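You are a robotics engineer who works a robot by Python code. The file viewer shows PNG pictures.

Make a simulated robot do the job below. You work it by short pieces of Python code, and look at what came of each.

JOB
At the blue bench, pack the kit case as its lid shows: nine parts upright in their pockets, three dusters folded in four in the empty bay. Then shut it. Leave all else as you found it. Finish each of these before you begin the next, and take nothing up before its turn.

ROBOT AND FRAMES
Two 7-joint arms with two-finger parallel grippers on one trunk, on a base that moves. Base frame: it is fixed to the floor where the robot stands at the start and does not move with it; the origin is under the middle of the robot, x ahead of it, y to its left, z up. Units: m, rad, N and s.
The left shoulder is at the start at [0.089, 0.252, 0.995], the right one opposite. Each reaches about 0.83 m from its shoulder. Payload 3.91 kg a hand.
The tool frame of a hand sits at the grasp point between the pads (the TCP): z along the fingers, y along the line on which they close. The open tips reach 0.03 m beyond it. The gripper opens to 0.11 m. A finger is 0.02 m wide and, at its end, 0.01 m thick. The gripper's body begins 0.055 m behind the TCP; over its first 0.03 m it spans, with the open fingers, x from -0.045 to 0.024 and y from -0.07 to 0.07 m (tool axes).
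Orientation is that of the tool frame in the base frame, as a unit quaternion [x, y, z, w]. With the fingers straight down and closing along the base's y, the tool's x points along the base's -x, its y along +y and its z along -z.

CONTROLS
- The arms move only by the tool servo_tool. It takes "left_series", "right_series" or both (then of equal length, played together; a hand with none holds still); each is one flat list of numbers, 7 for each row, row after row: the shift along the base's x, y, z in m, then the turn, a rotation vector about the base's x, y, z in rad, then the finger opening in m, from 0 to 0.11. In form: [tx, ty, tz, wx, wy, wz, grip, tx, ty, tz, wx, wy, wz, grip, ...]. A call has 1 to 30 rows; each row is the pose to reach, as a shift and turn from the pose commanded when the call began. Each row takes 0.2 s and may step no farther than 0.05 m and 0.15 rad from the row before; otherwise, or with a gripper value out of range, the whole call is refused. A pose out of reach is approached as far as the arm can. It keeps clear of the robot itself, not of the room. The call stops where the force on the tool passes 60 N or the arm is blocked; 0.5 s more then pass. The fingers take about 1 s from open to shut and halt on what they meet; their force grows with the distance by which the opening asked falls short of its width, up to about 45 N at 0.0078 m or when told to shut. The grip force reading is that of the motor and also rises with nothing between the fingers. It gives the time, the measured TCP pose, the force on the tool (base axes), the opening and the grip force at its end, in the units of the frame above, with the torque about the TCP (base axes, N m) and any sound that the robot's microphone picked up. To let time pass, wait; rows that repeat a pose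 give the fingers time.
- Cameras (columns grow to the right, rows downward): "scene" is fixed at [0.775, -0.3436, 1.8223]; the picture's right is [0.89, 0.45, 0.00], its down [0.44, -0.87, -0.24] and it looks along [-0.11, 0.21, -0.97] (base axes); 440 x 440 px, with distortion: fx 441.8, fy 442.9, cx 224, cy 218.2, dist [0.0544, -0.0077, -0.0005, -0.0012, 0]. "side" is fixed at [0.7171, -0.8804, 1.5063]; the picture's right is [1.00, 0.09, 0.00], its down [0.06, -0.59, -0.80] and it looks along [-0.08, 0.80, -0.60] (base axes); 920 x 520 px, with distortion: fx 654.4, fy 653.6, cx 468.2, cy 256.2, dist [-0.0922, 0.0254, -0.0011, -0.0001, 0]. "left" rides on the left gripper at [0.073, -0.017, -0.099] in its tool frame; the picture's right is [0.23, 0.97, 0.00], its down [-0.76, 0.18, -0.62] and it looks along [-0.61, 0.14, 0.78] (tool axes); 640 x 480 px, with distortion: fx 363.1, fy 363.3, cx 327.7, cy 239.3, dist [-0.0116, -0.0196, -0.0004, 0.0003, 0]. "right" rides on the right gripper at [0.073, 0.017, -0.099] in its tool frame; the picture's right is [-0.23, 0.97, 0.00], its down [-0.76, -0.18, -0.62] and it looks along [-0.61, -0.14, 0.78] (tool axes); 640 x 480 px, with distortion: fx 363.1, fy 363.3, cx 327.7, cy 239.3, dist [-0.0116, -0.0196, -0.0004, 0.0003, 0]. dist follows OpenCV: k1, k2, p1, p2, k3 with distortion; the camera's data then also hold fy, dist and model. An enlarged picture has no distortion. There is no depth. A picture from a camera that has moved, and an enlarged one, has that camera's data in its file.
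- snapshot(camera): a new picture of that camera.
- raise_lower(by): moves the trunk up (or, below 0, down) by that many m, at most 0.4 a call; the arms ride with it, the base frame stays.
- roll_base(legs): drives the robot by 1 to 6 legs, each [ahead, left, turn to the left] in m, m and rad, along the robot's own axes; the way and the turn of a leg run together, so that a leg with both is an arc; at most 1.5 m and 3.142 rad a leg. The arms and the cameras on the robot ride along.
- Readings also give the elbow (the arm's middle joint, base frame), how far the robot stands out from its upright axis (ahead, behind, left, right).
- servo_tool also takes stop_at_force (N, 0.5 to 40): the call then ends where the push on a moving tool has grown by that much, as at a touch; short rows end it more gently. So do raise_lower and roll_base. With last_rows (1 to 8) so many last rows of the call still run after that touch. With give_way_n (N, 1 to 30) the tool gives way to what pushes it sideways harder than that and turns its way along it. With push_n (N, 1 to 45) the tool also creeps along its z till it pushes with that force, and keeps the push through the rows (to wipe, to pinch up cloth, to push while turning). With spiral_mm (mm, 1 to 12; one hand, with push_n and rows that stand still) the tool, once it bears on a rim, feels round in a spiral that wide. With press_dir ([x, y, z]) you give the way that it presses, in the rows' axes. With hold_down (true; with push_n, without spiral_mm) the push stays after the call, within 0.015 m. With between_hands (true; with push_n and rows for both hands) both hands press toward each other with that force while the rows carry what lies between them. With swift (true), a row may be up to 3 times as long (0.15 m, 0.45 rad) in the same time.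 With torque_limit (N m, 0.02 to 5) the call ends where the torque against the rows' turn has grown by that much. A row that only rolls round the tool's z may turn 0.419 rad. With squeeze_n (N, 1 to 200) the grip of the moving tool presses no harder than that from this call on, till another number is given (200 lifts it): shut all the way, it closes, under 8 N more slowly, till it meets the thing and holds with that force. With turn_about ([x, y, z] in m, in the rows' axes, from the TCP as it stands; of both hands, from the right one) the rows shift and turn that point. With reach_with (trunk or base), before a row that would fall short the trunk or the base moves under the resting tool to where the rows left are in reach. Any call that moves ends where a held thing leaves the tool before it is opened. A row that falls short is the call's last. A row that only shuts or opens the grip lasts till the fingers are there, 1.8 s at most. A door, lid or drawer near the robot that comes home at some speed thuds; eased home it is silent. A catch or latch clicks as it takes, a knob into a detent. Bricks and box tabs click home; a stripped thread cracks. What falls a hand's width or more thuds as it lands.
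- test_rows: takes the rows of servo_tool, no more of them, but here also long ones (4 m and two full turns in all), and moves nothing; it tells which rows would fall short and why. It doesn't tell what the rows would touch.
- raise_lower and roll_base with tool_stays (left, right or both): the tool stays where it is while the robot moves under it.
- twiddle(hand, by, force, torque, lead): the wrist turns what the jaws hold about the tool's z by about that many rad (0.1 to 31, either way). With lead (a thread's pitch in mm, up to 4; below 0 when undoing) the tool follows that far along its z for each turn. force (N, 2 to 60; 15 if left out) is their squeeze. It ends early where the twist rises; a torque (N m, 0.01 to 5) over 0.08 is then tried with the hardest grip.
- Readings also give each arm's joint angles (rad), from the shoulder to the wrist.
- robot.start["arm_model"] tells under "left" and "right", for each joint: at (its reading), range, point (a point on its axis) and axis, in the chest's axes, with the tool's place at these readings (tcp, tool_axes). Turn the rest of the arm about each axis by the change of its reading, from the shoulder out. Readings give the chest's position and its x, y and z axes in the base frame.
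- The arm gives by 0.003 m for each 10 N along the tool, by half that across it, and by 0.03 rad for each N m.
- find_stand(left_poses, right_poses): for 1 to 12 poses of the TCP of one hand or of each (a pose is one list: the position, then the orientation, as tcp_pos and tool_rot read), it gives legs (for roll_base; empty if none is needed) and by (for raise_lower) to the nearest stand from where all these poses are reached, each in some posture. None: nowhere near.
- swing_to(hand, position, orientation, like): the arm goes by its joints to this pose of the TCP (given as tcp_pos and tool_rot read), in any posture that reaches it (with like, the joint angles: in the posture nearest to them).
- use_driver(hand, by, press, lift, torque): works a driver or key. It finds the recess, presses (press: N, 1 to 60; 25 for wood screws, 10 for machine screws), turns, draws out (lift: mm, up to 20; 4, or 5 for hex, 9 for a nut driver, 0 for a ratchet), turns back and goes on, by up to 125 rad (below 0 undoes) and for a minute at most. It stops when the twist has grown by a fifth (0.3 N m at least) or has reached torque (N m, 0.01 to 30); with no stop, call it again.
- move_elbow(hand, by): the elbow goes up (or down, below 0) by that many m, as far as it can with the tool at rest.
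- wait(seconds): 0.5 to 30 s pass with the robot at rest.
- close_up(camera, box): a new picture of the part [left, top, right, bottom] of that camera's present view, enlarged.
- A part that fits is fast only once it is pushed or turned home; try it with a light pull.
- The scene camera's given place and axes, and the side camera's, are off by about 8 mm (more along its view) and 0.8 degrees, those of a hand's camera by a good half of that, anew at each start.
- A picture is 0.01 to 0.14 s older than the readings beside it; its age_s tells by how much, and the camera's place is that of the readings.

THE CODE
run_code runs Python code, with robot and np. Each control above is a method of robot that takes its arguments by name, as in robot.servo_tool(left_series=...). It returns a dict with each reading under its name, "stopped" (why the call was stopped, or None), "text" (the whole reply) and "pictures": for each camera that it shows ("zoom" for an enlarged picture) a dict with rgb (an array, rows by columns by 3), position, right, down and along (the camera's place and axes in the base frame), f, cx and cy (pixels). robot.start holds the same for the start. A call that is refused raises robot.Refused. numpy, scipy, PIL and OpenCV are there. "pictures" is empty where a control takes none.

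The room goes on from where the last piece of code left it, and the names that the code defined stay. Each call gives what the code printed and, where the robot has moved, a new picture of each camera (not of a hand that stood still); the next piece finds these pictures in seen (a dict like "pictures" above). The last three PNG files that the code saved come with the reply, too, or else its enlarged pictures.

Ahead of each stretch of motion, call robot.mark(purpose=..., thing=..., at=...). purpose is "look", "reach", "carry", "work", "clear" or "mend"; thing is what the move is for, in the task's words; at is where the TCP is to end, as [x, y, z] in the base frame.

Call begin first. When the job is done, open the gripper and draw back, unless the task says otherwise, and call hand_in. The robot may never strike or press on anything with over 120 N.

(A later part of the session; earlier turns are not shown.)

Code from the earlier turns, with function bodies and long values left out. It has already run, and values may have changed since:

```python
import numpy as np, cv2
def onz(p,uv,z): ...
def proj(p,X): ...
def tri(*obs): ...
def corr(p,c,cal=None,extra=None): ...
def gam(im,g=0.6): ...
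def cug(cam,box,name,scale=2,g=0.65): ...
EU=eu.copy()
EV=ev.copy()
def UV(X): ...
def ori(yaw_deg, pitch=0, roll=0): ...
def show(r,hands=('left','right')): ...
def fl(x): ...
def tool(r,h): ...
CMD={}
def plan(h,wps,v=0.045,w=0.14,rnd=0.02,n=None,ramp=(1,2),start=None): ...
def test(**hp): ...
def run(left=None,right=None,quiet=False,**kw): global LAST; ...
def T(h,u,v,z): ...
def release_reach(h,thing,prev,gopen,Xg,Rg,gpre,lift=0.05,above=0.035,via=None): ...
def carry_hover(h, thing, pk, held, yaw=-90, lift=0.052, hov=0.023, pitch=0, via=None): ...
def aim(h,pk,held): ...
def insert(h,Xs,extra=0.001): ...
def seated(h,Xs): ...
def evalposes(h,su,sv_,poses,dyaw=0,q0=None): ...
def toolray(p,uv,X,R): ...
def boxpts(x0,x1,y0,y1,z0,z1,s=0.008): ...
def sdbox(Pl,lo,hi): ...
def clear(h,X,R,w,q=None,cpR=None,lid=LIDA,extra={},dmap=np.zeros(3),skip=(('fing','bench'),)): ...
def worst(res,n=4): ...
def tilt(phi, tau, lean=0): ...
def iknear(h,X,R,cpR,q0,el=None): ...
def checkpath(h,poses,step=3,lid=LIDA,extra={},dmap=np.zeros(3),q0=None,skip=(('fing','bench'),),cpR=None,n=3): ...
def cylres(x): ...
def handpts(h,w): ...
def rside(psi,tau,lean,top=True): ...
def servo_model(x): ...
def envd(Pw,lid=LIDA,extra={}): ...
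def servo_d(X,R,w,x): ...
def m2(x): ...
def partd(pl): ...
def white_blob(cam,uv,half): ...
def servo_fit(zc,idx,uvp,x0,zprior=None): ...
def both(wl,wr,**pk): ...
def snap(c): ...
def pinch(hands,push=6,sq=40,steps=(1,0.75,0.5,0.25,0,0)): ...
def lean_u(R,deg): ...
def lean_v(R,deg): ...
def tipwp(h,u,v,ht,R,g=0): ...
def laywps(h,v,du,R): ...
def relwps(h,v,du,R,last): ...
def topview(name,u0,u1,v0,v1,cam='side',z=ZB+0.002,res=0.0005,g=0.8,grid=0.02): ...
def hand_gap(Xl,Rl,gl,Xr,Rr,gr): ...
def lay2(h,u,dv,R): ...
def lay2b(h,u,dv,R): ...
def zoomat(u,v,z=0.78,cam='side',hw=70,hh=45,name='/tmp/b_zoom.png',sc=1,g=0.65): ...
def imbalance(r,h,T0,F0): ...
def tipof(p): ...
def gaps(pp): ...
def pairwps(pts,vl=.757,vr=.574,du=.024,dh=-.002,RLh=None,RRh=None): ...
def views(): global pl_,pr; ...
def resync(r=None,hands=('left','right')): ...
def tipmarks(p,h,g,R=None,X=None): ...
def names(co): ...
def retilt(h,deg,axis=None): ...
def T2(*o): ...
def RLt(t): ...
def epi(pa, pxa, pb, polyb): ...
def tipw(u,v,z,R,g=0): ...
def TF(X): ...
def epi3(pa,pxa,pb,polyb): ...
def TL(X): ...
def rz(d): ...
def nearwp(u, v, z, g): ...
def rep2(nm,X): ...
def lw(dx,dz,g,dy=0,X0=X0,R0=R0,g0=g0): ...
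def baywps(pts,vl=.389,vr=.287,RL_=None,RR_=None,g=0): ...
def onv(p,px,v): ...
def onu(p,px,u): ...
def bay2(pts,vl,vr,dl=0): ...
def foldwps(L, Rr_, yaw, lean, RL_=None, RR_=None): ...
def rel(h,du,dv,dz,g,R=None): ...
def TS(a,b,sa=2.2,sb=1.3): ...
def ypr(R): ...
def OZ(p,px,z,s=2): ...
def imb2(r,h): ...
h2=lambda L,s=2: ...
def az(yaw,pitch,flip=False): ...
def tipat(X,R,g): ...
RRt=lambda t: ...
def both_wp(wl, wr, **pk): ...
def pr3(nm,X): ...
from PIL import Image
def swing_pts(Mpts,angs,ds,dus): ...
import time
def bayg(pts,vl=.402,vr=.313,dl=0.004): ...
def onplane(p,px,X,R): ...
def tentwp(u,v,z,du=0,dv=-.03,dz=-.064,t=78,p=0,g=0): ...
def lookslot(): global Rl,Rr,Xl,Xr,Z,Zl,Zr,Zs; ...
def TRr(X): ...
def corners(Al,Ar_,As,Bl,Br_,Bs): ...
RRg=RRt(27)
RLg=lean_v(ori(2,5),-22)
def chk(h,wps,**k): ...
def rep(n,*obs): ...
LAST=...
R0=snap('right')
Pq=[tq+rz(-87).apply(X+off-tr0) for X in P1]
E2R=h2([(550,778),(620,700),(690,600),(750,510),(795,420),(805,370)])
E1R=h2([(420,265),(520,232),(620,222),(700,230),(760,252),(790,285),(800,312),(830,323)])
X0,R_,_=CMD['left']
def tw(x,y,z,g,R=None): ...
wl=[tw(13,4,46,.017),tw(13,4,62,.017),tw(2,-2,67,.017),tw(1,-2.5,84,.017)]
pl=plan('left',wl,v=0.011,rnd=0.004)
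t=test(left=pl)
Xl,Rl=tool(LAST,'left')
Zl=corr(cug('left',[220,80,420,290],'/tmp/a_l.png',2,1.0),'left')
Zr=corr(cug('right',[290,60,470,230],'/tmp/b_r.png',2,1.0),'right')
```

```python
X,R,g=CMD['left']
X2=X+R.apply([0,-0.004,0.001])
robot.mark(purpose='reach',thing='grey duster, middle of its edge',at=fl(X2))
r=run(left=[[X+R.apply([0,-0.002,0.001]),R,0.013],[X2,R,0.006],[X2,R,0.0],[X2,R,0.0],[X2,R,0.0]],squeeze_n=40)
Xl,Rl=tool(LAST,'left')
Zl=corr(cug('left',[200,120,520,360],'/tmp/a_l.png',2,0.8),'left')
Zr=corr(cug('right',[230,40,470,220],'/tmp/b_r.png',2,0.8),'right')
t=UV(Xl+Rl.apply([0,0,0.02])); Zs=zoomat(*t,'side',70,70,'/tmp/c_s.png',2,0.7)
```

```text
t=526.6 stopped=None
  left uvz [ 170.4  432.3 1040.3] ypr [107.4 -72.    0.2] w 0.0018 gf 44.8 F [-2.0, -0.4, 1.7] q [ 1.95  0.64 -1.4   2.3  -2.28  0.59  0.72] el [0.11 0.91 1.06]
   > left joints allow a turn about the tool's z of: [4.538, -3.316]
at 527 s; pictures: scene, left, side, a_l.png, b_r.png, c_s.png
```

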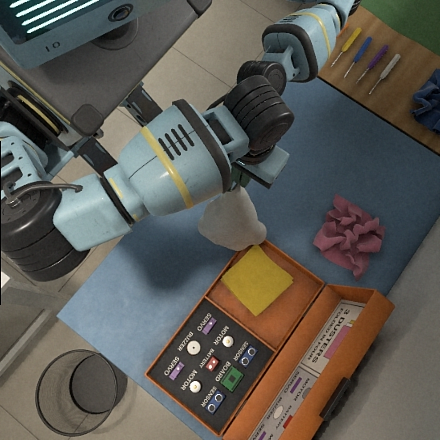

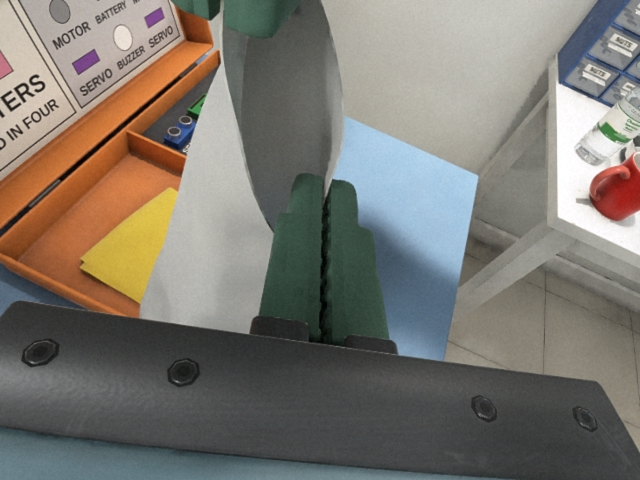

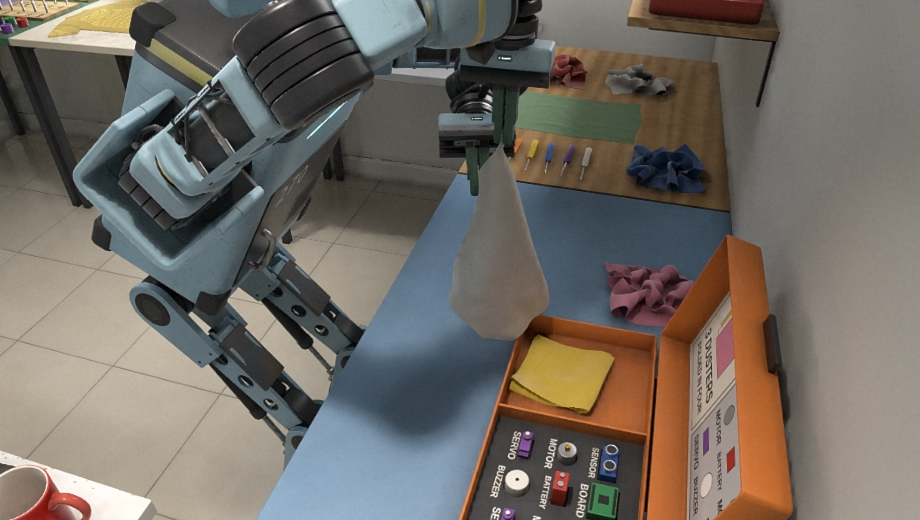

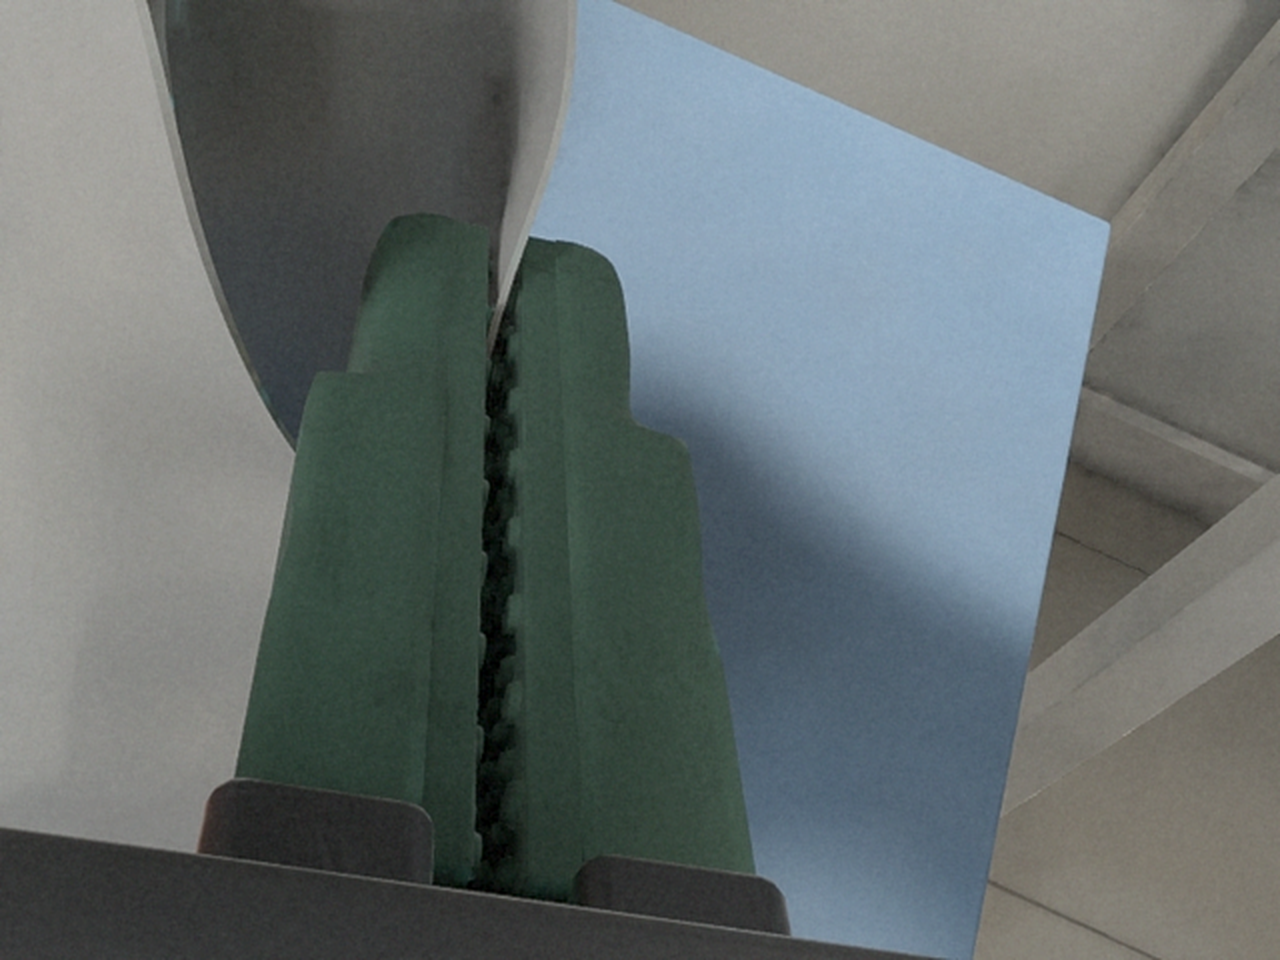

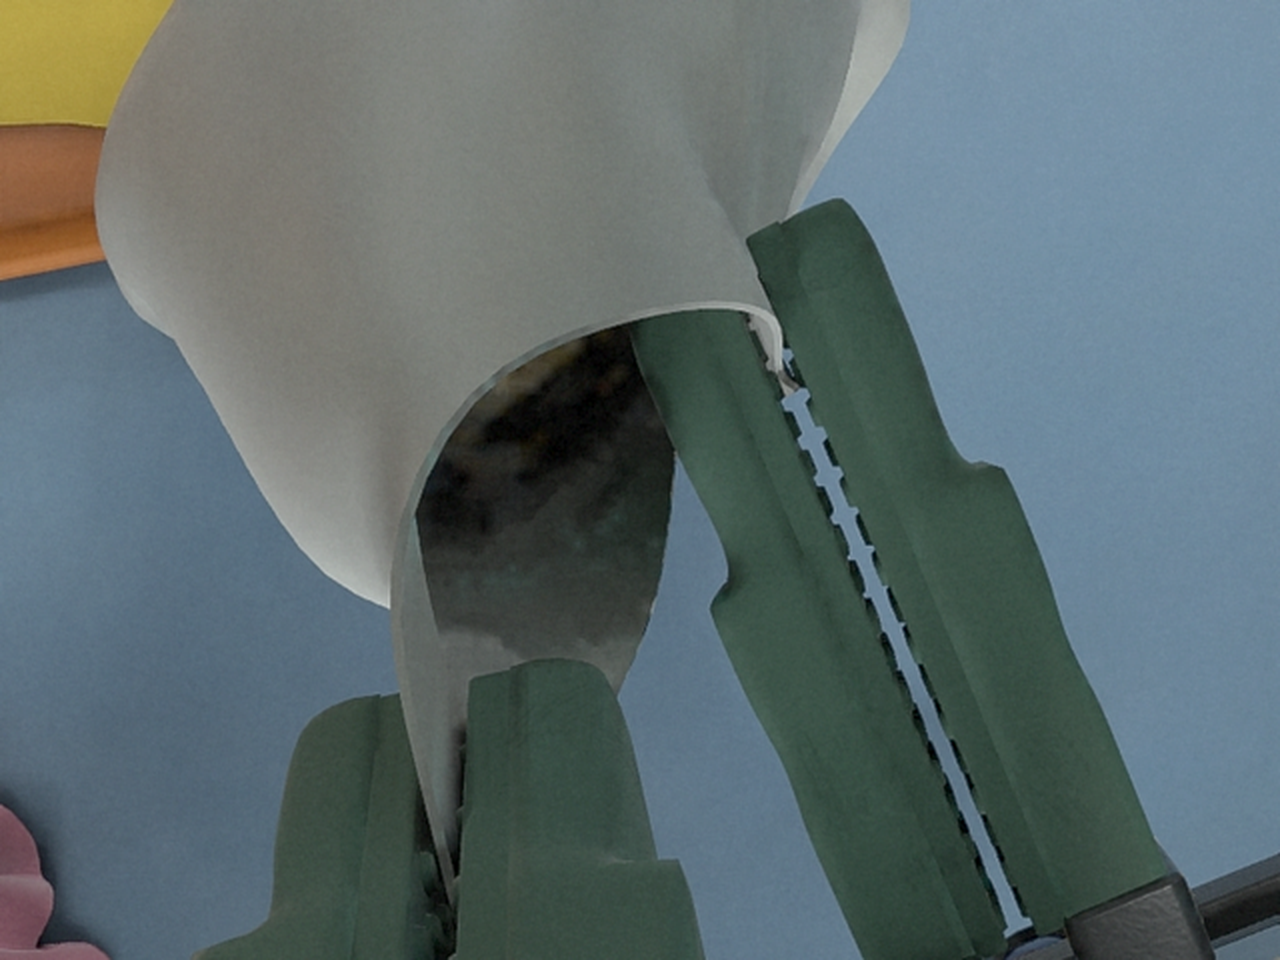

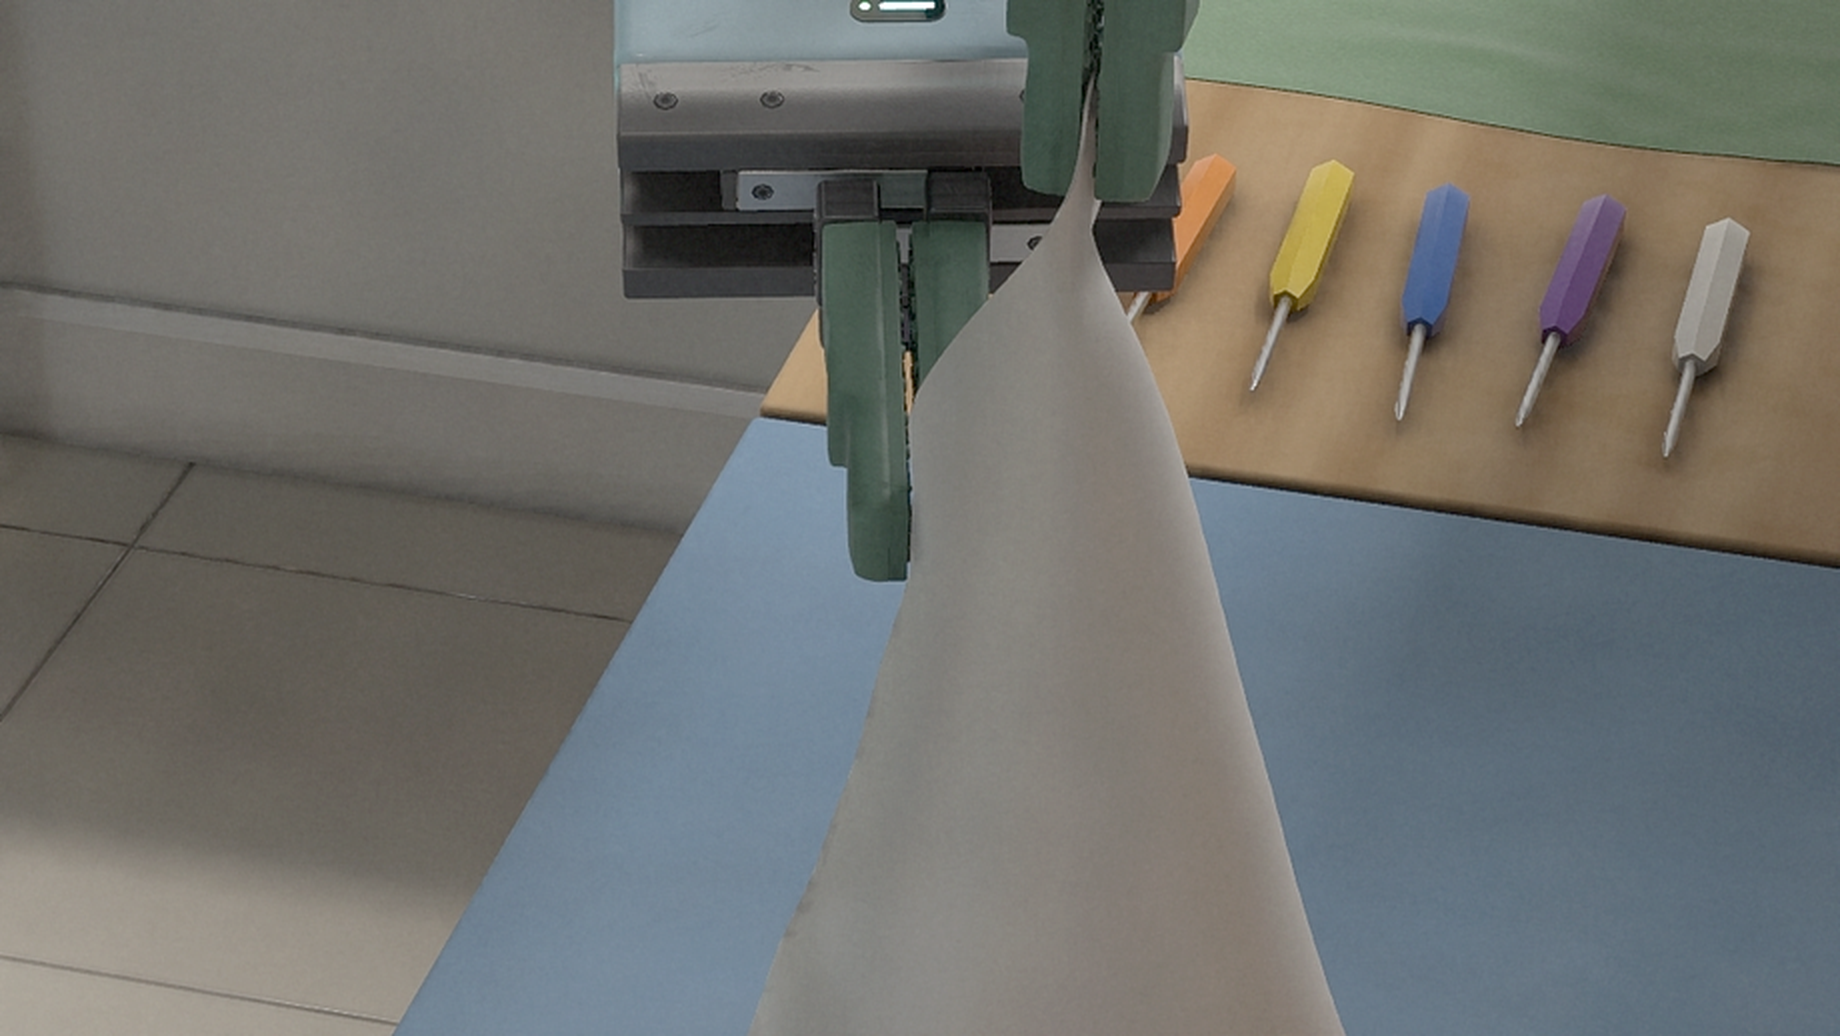

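```python
def ax(R): 
    M=R.as_matrix(); return [np.round([M[:,i]@EU,M[:,i]@EV,M[2,i]],2).tolist() for i in range(3)]
for n,R in (('L now',CMD['left'][1]),('R now',CMD['right'][1]),('ori(0,0)',ori(0,0)),('ori(0,10)',ori(0,10)),('RLt72',RLt(72)),('RRt80',RRt(80)),('RLg',RLg),('RRg',RRg)):
    print(n,ax(R))
print(UV(tipof(CMD['left'])),UV(tipof(CMD['right'])))
```

```text
L now [[0.09, -0.3, 0.95], [-0.96, -0.29, -0.0], [0.28, -0.91, -0.31]]
R now [[0.05, -1.0, 0.07], [-1.0, -0.05, 0.01], [-0.0, -0.07, -1.0]]
ori(0,0) [[-1.0, 0.0, 0.0], [0.0, 1.0, 0.0], [0.0, 0.0, -1.0]]
ori(0,10) [[-0.98, -0.0, -0.17], [-0.0, 1.0, -0.0], [0.17, 0.0, -0.98]]
RLt72 [[-0.0, -0.31, 0.95], [-1.0, -0.0, 0.0], [0.0, -0.95, -0.31]]
RRt80 [[-0.0, 0.17, 0.98], [1.0, 0.0, 0.0], [-0.0, 0.98, -0.17]]
RLg [[-1.0, -0.06, -0.07], [-0.03, 0.93, -0.37], [0.09, -0.37, -0.92]]
RRg [[0.0, 0.89, 0.45], [1.0, -0.0, -0.0], [0.0, 0.45, -0.89]]
[0.1779 0.4088 1.0316] [0.205 0.43  1.108]
at 527 s; pictures: none, as the robot has not moved
```

```python
Rn=CMD['right'][1]
Lp=np.array([(.177,.455,1.05),(.172,.52,1.07),(.168,.555,1.075)])
dR=np.array([(.010,-.048,.056),(-.010,-.078,.008),(-.014,-.078,-.022)])
wl=[tipw(*Lp[0],lean_v(ori(68),-42)),tipw(*Lp[1],lean_v(ori(22,4),-14)),tipw(*Lp[2],ori(0,5))]
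wr=[tipw(*(Lp[i]+dR[i]),lean_v(Rn,a)) for i,a in enumerate((20,38,46))]
pp=both_wp(wl,wr,v=0.022,w=0.13)
print(len(pp['left']),gaps(pp)); print(test(**pp))
checkpath('left',pp['left'],step=4); checkpath('right',pp['right'],step=4)
```

```text
19 [(34, 79), (32, 74), (32, 71), (33, 69), (35, 69), (36, 71), (37, 72), (36, 71), (36, 70), (37, 70), (40, 70), (45, 72), (46, 74), (46, 76), (46, 78), (45, 78), (45, 79), (46, 81), (46, 82)]
every row is in reach
0 [ 171.  437. 1043.] e0.000 m0.24 el [0.11 0.92 1.08] [('elbow-shelf', 155), ('upper-shelf', 162), ('fore-shelf', 165)]
4 [ 176.  463. 1062.] e0.000 m0.42 el [0.1  0.91 1.17] [('elbow-shelf', 152), ('fore-shelf', 155), ('upper-shelf', 167)]
8 [ 176.  488. 1078.] e0.000 m0.52 el [0.11 0.89 1.2 ] [('elbow-shelf', 150), ('fore-shelf', 157), ('upper-shelf', 163)]
12 [ 172.  515. 1091.] e0.000 m0.43 el [0.1  0.87 1.22] [('elbow-shelf', 161), ('upper-shelf', 168), ('fore-shelf', 176)]
16 [ 167.  545. 1100.] e0.000 m0.38 el [0.1  0.86 1.24] [('elbow-shelf', 170), ('upper-shelf', 175), ('fore-shelf', 194)]
18 [ 166.  555. 1101.] e0.000 m0.34 el [0.1  0.86 1.24] [('elbow-shelf', 172), ('upper-shelf', 177), ('fore-shelf', 198)]
0 [ 203.  428. 1134.] e0.000 m0.19 el [0.08 0.15 1.29] [('fing-case', 305), ('upper-bench', 313), ('body-lid', 317)]
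4 [ 192.  408. 1132.] e0.000 m0.22 el [0.07 0.09 1.27] [('fing-case', 304), ('upper-bench', 313), ('body-lid', 322)]
8 [ 180.  408. 1122.] e0.000 m0.23 el [0.06 0.06 1.25] [('fing-case', 296), ('upper-bench', 313), ('body-lid', 323)]
12 [ 167.  422. 1106.] e0.000 m0.20 el [0.06 0.04 1.23] [('fing-case', 283), ('upper-bench', 313), ('body-lid', 323)]
16 [ 157.  449. 1081.] e0.000 m0.16 el [0.07 0.03 1.21] [('fing-case', 265), ('cam-case', 303), ('body-case', 311)]
18 [ 154.  459. 1073.] e0.000 m0.15 el [0.07 0.03 1.2 ] [('fing-case', 259), ('cam-case', 290), ('body-case', 300)]
at 527 s; pictures: scene, side
```

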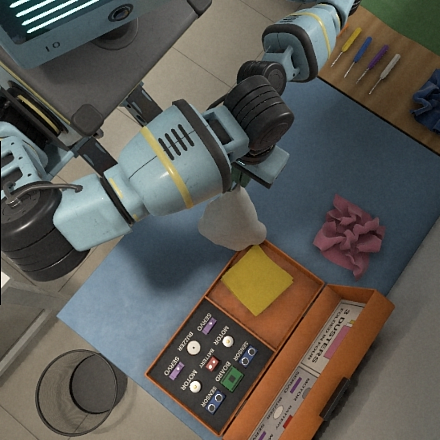

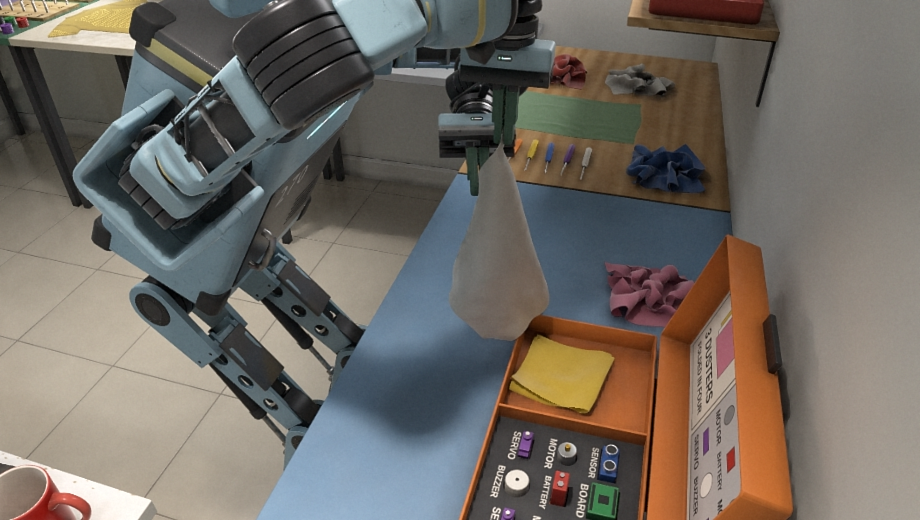

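```python
robot.mark(purpose='work',thing='grey duster',at=fl(wl[-1][0]))
r=run(**pp); time.sleep(2)
pl=snap('left'); pr=snap('right')
for c,p in (('left',pl),('right',pr)):
    Image.fromarray(gam(p['rgb'],0.8)).resize((1280,960),Image.LANCZOS).save('/tmp/a_%s.png'%c)
zs=zoomat(0.17,0.54,0.93,'side',hw=100,hh=100,name='/tmp/c_s.png')
```

```text
t=531.1 stopped=None
  left uvz [ 165.1  551.5 1098.8] ypr [ 0.2  5.1 -0.6] w 0.0018 gf 44.9 F [-2.0, -13.8, -6.4] q [ 2.57  0.45 -1.48  1.92 -1.16  1.68 -1.63] el [0.11 0.85 1.24]
  right uvz [ 154.   463.2 1076.1] ypr [94.3 43.1 -3. ] w 0.0018 gf 45.1 F [2.0, 12.8, 6.4] q [ 2.5   0.72 -1.63  2.13 -1.05  0.85  2.87] el [0.07 0.04 1.2 ]
   > left joints allow a turn about the tool's z of: [1.396, -4.712] | right joints allow a turn about the tool's z of: [0.524, -5.934]
at 532 s; pictures: scene, right, left, side, a_left.png, a_right.png, c_s.png
```

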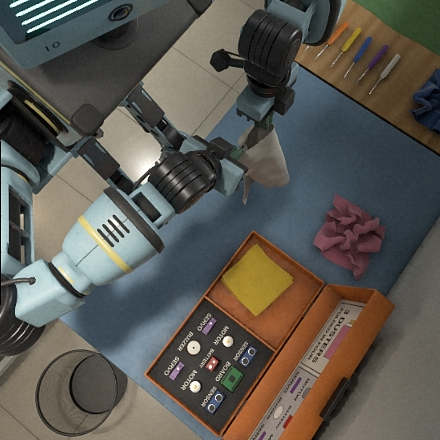

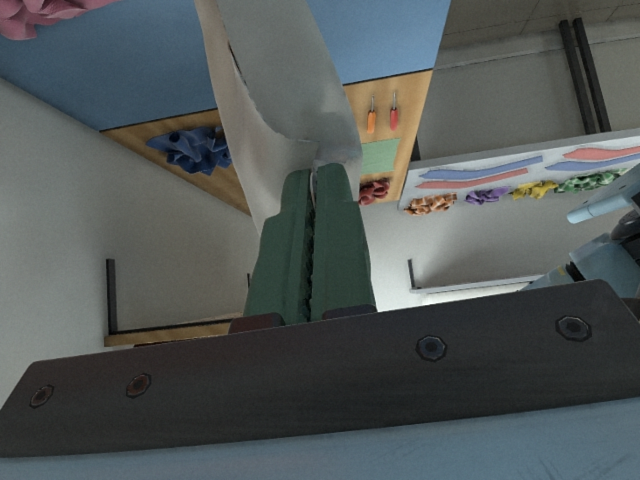

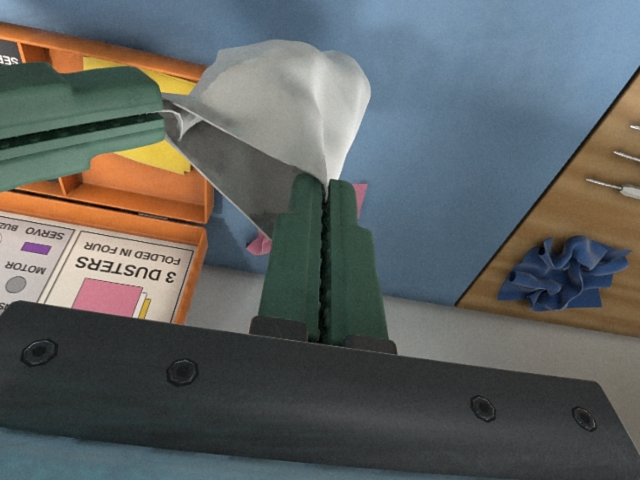

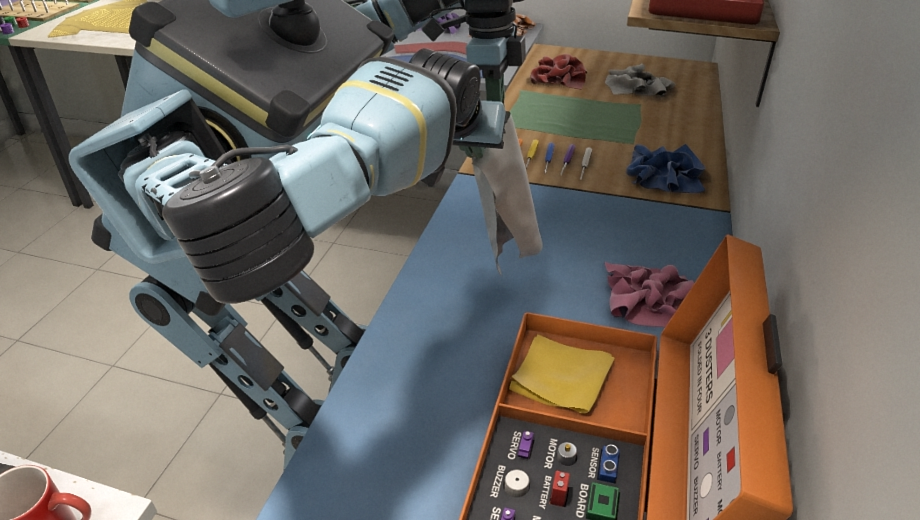

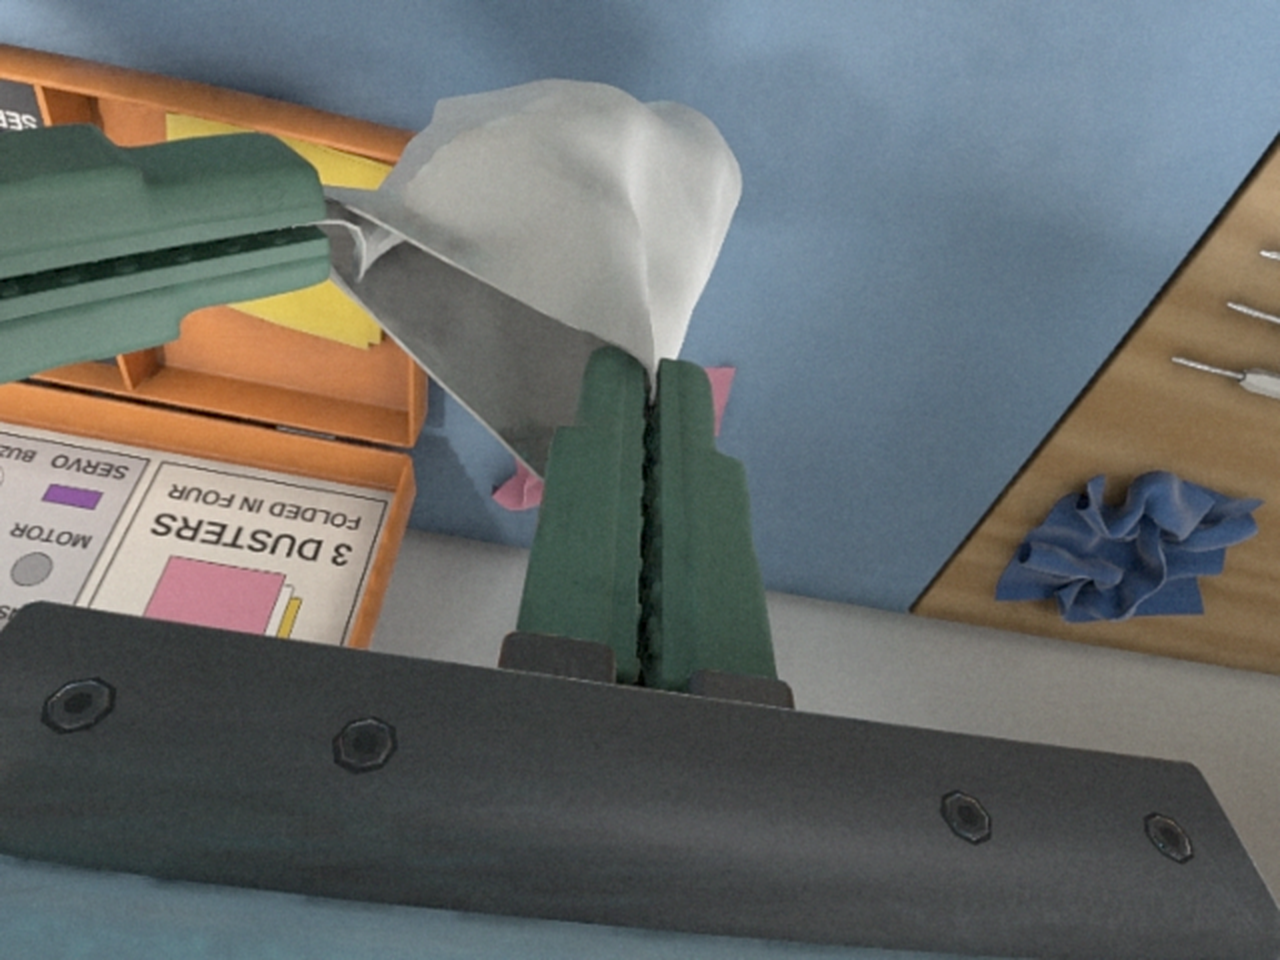

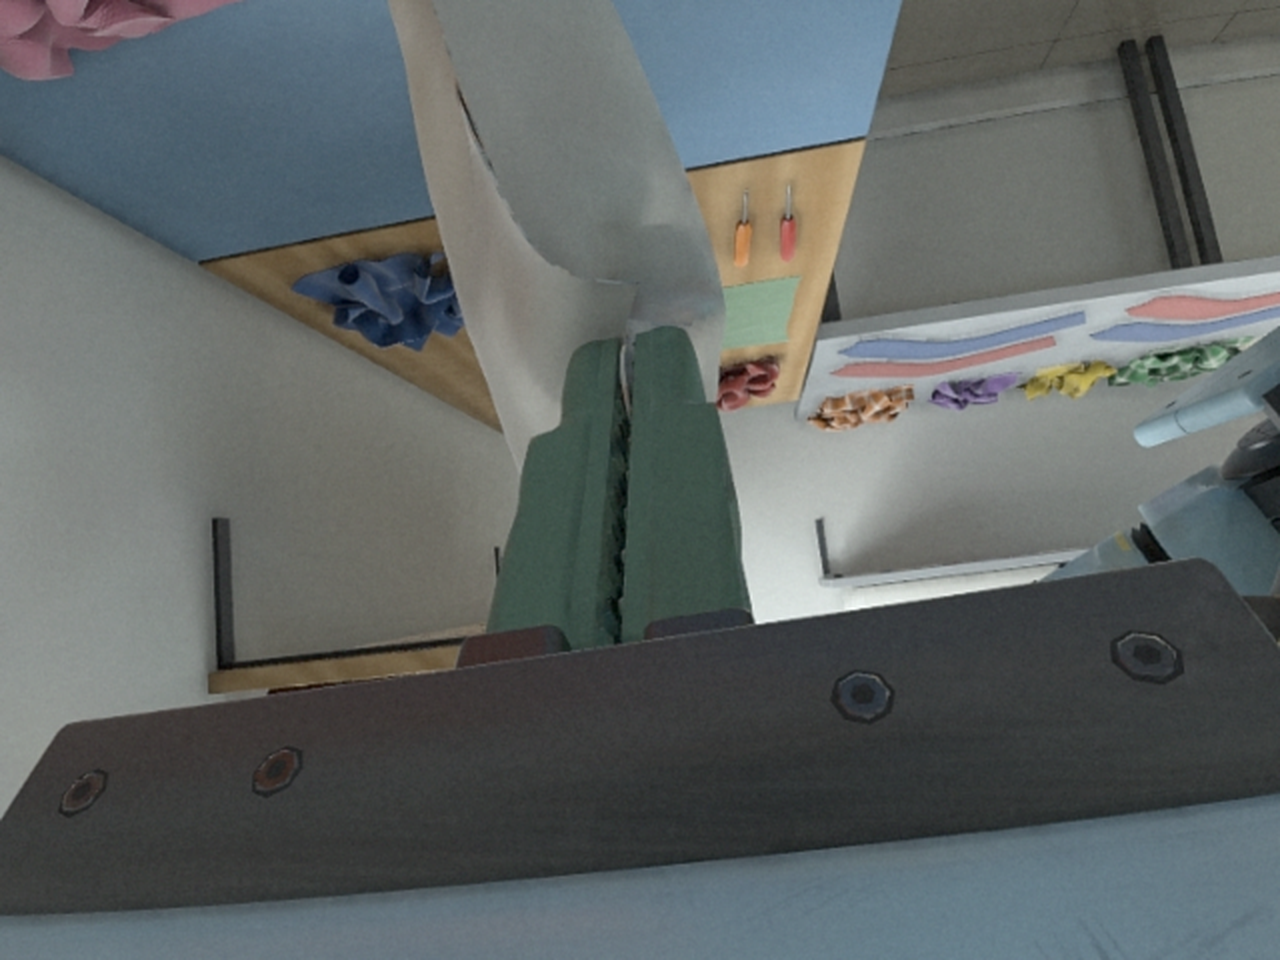

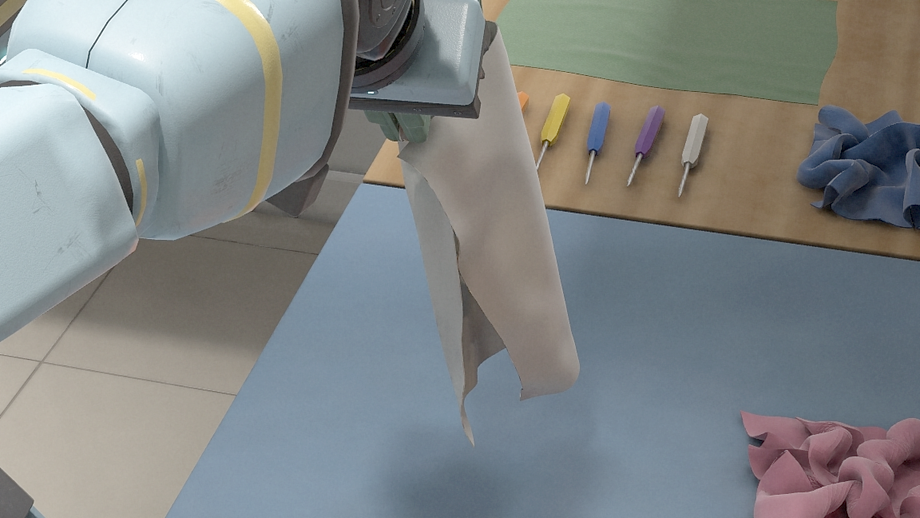

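```python
Rq=CMD['right'][1]
a=rel('right',0,.004,0,0.016); b=rel('right',0,0.0,0.002,0.022); c=rel('right',0,-.022,.012,.03); d=rel('right',0.002,-.04,.016,.035,R=lean_v(Rq,4))
rows=[list(a),list(b),list(c),list(d)]
print(test(right=rows))
robot.mark(purpose='clear',thing='grey duster corner',at=fl(d[0]))
r=run(right=rows); time.sleep(2.5)
pl=snap('left'); pr=snap('right')
for c,p in (('left',pl),('right',pr)):
    Image.fromarray(gam(p['rgb'],0.8)).resize((1280,960),Image.LANCZOS).save('/tmp/a_%s.png'%c)
zs=zoomat(0.17,0.54,0.93,'side',hw=100,hh=100,name='/tmp/c_s.png')
```

```text
every row is in reach
t=533.6 stopped=None
  right uvz [ 155.7  417.5 1086.8] ypr [94.2 45.9 -2.9] w 0.0347 gf 0.2 F [-0.9, 0.0, 0.0] q [ 2.47  0.88 -1.58  2.16 -0.97  0.9   2.74] el [ 0.05 -0.    1.18]
   > right joints allow a turn about the tool's z of: [0.524, -5.934]
at 537 s; pictures: scene, right, left, side, a_left.png, a_right.png, c_s.png
```

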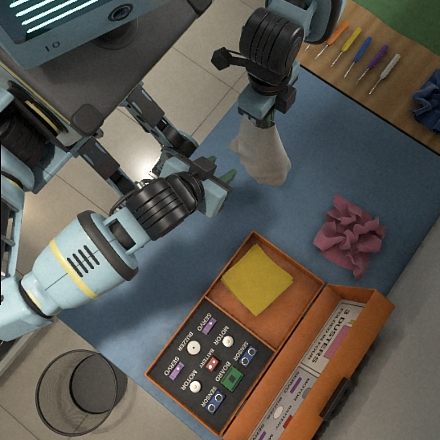

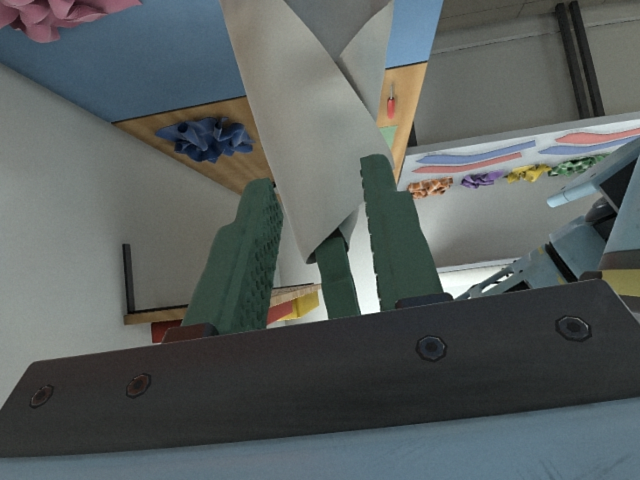

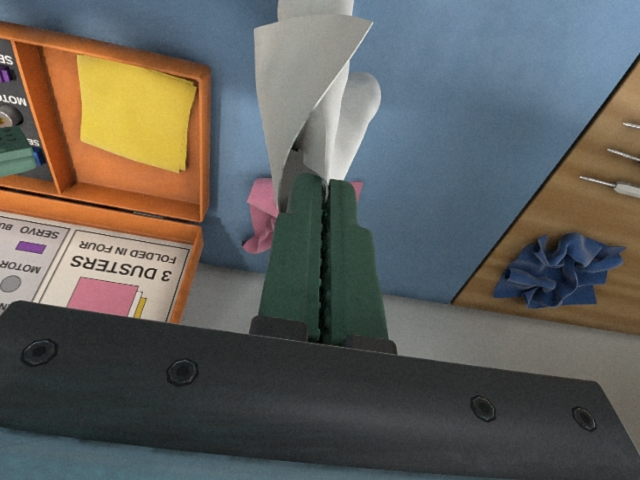

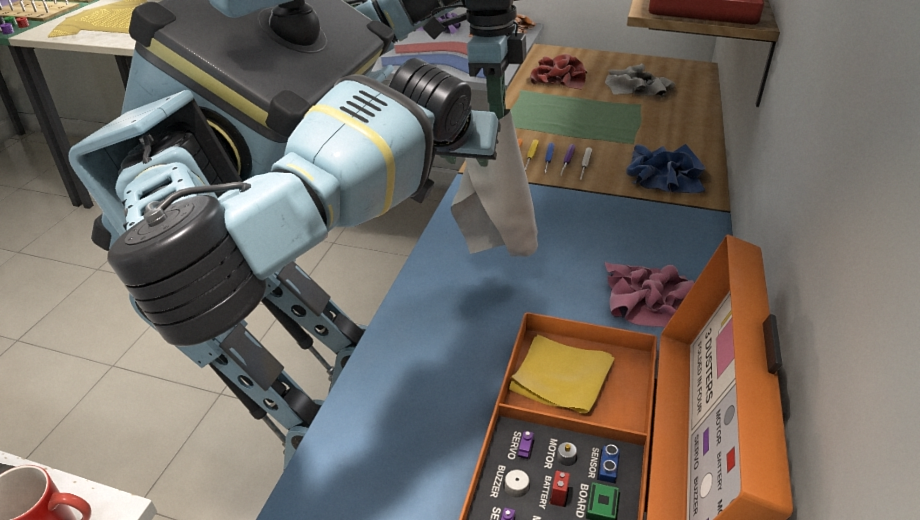

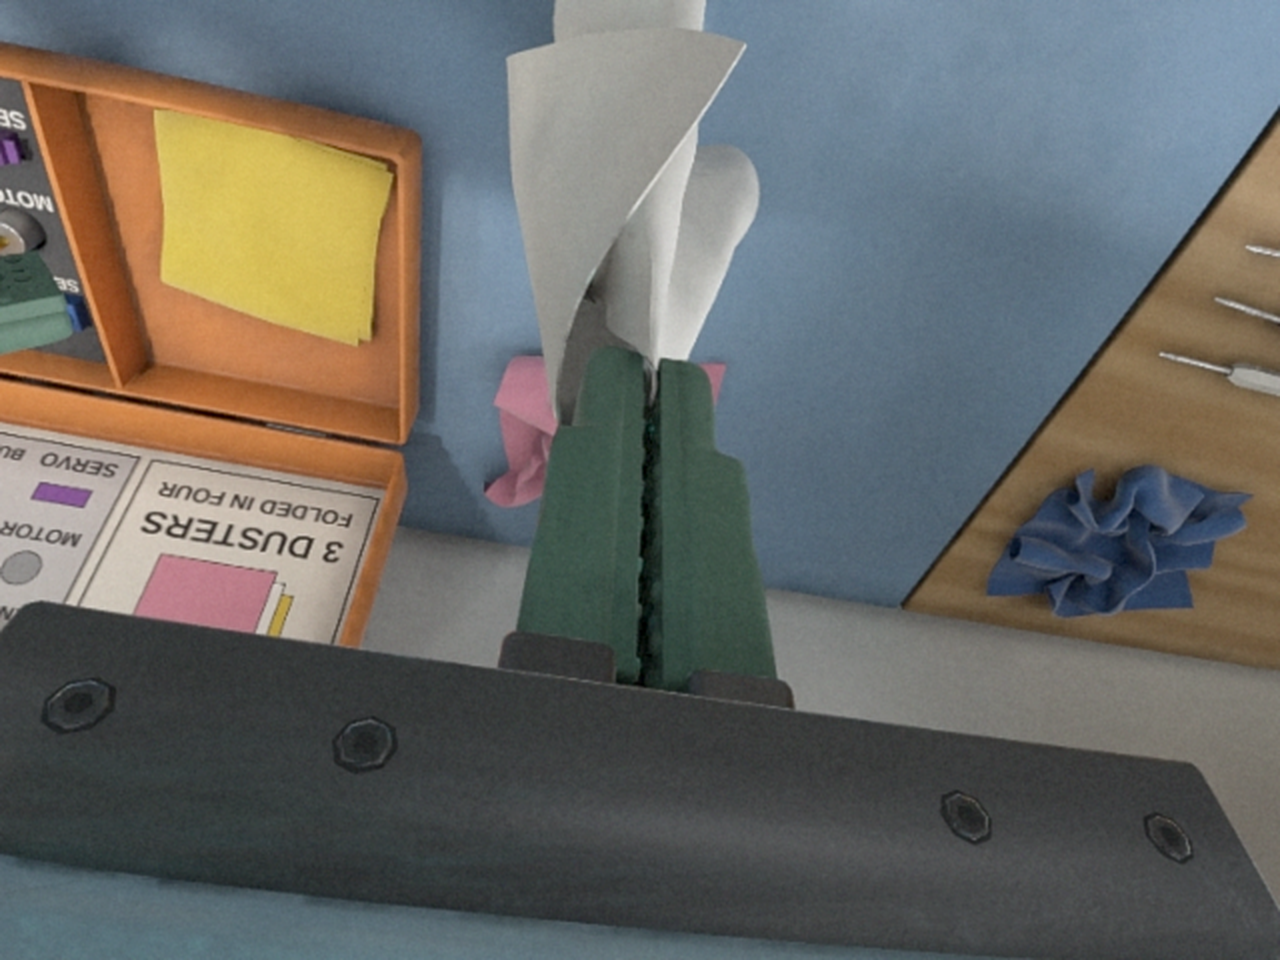

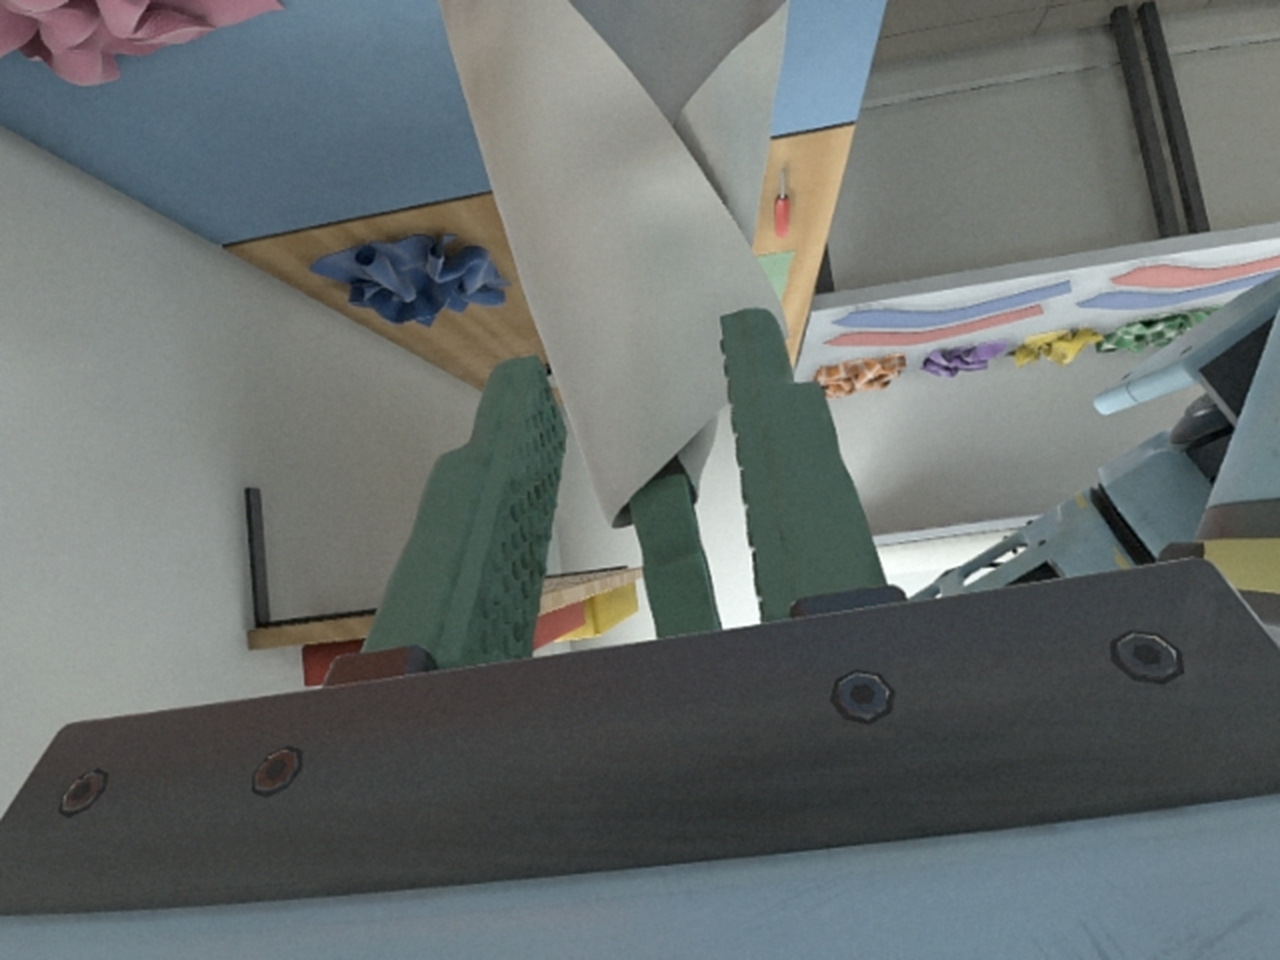

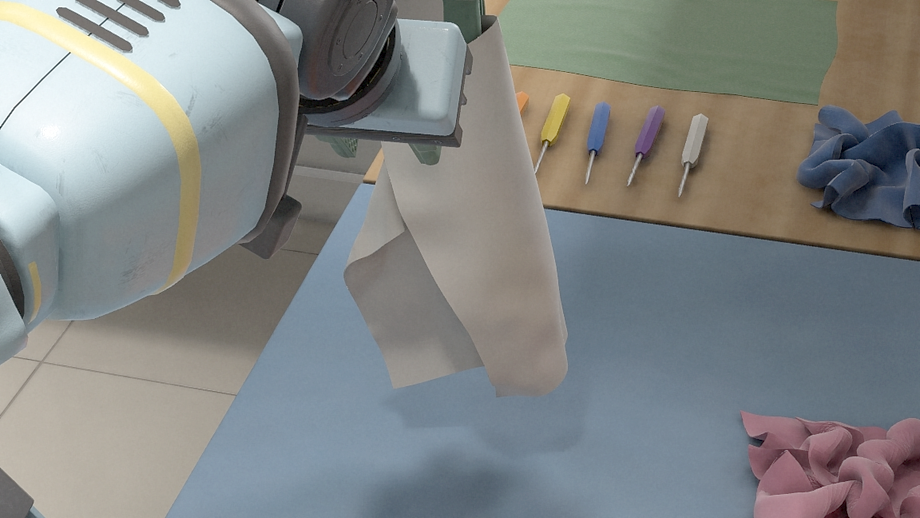

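```python
Xl,Rl=tool(LAST,'left'); Xr,Rr=tool(LAST,'right')
Zr=corr(cug('right',[270,170,400,290],'/tmp/b_r.png',2,0.8),'right')
Zl=corr(cug('left',[220,0,420,240],'/tmp/a_l.png',2,0.8),'left')
Zs=zoomat(0.165,0.55,1.02,'scene',45,45,'/tmp/c_s.png',2,0.7)
```

```text
at 537 s; pictures: b_r.png, a_l.png, c_s.png
```

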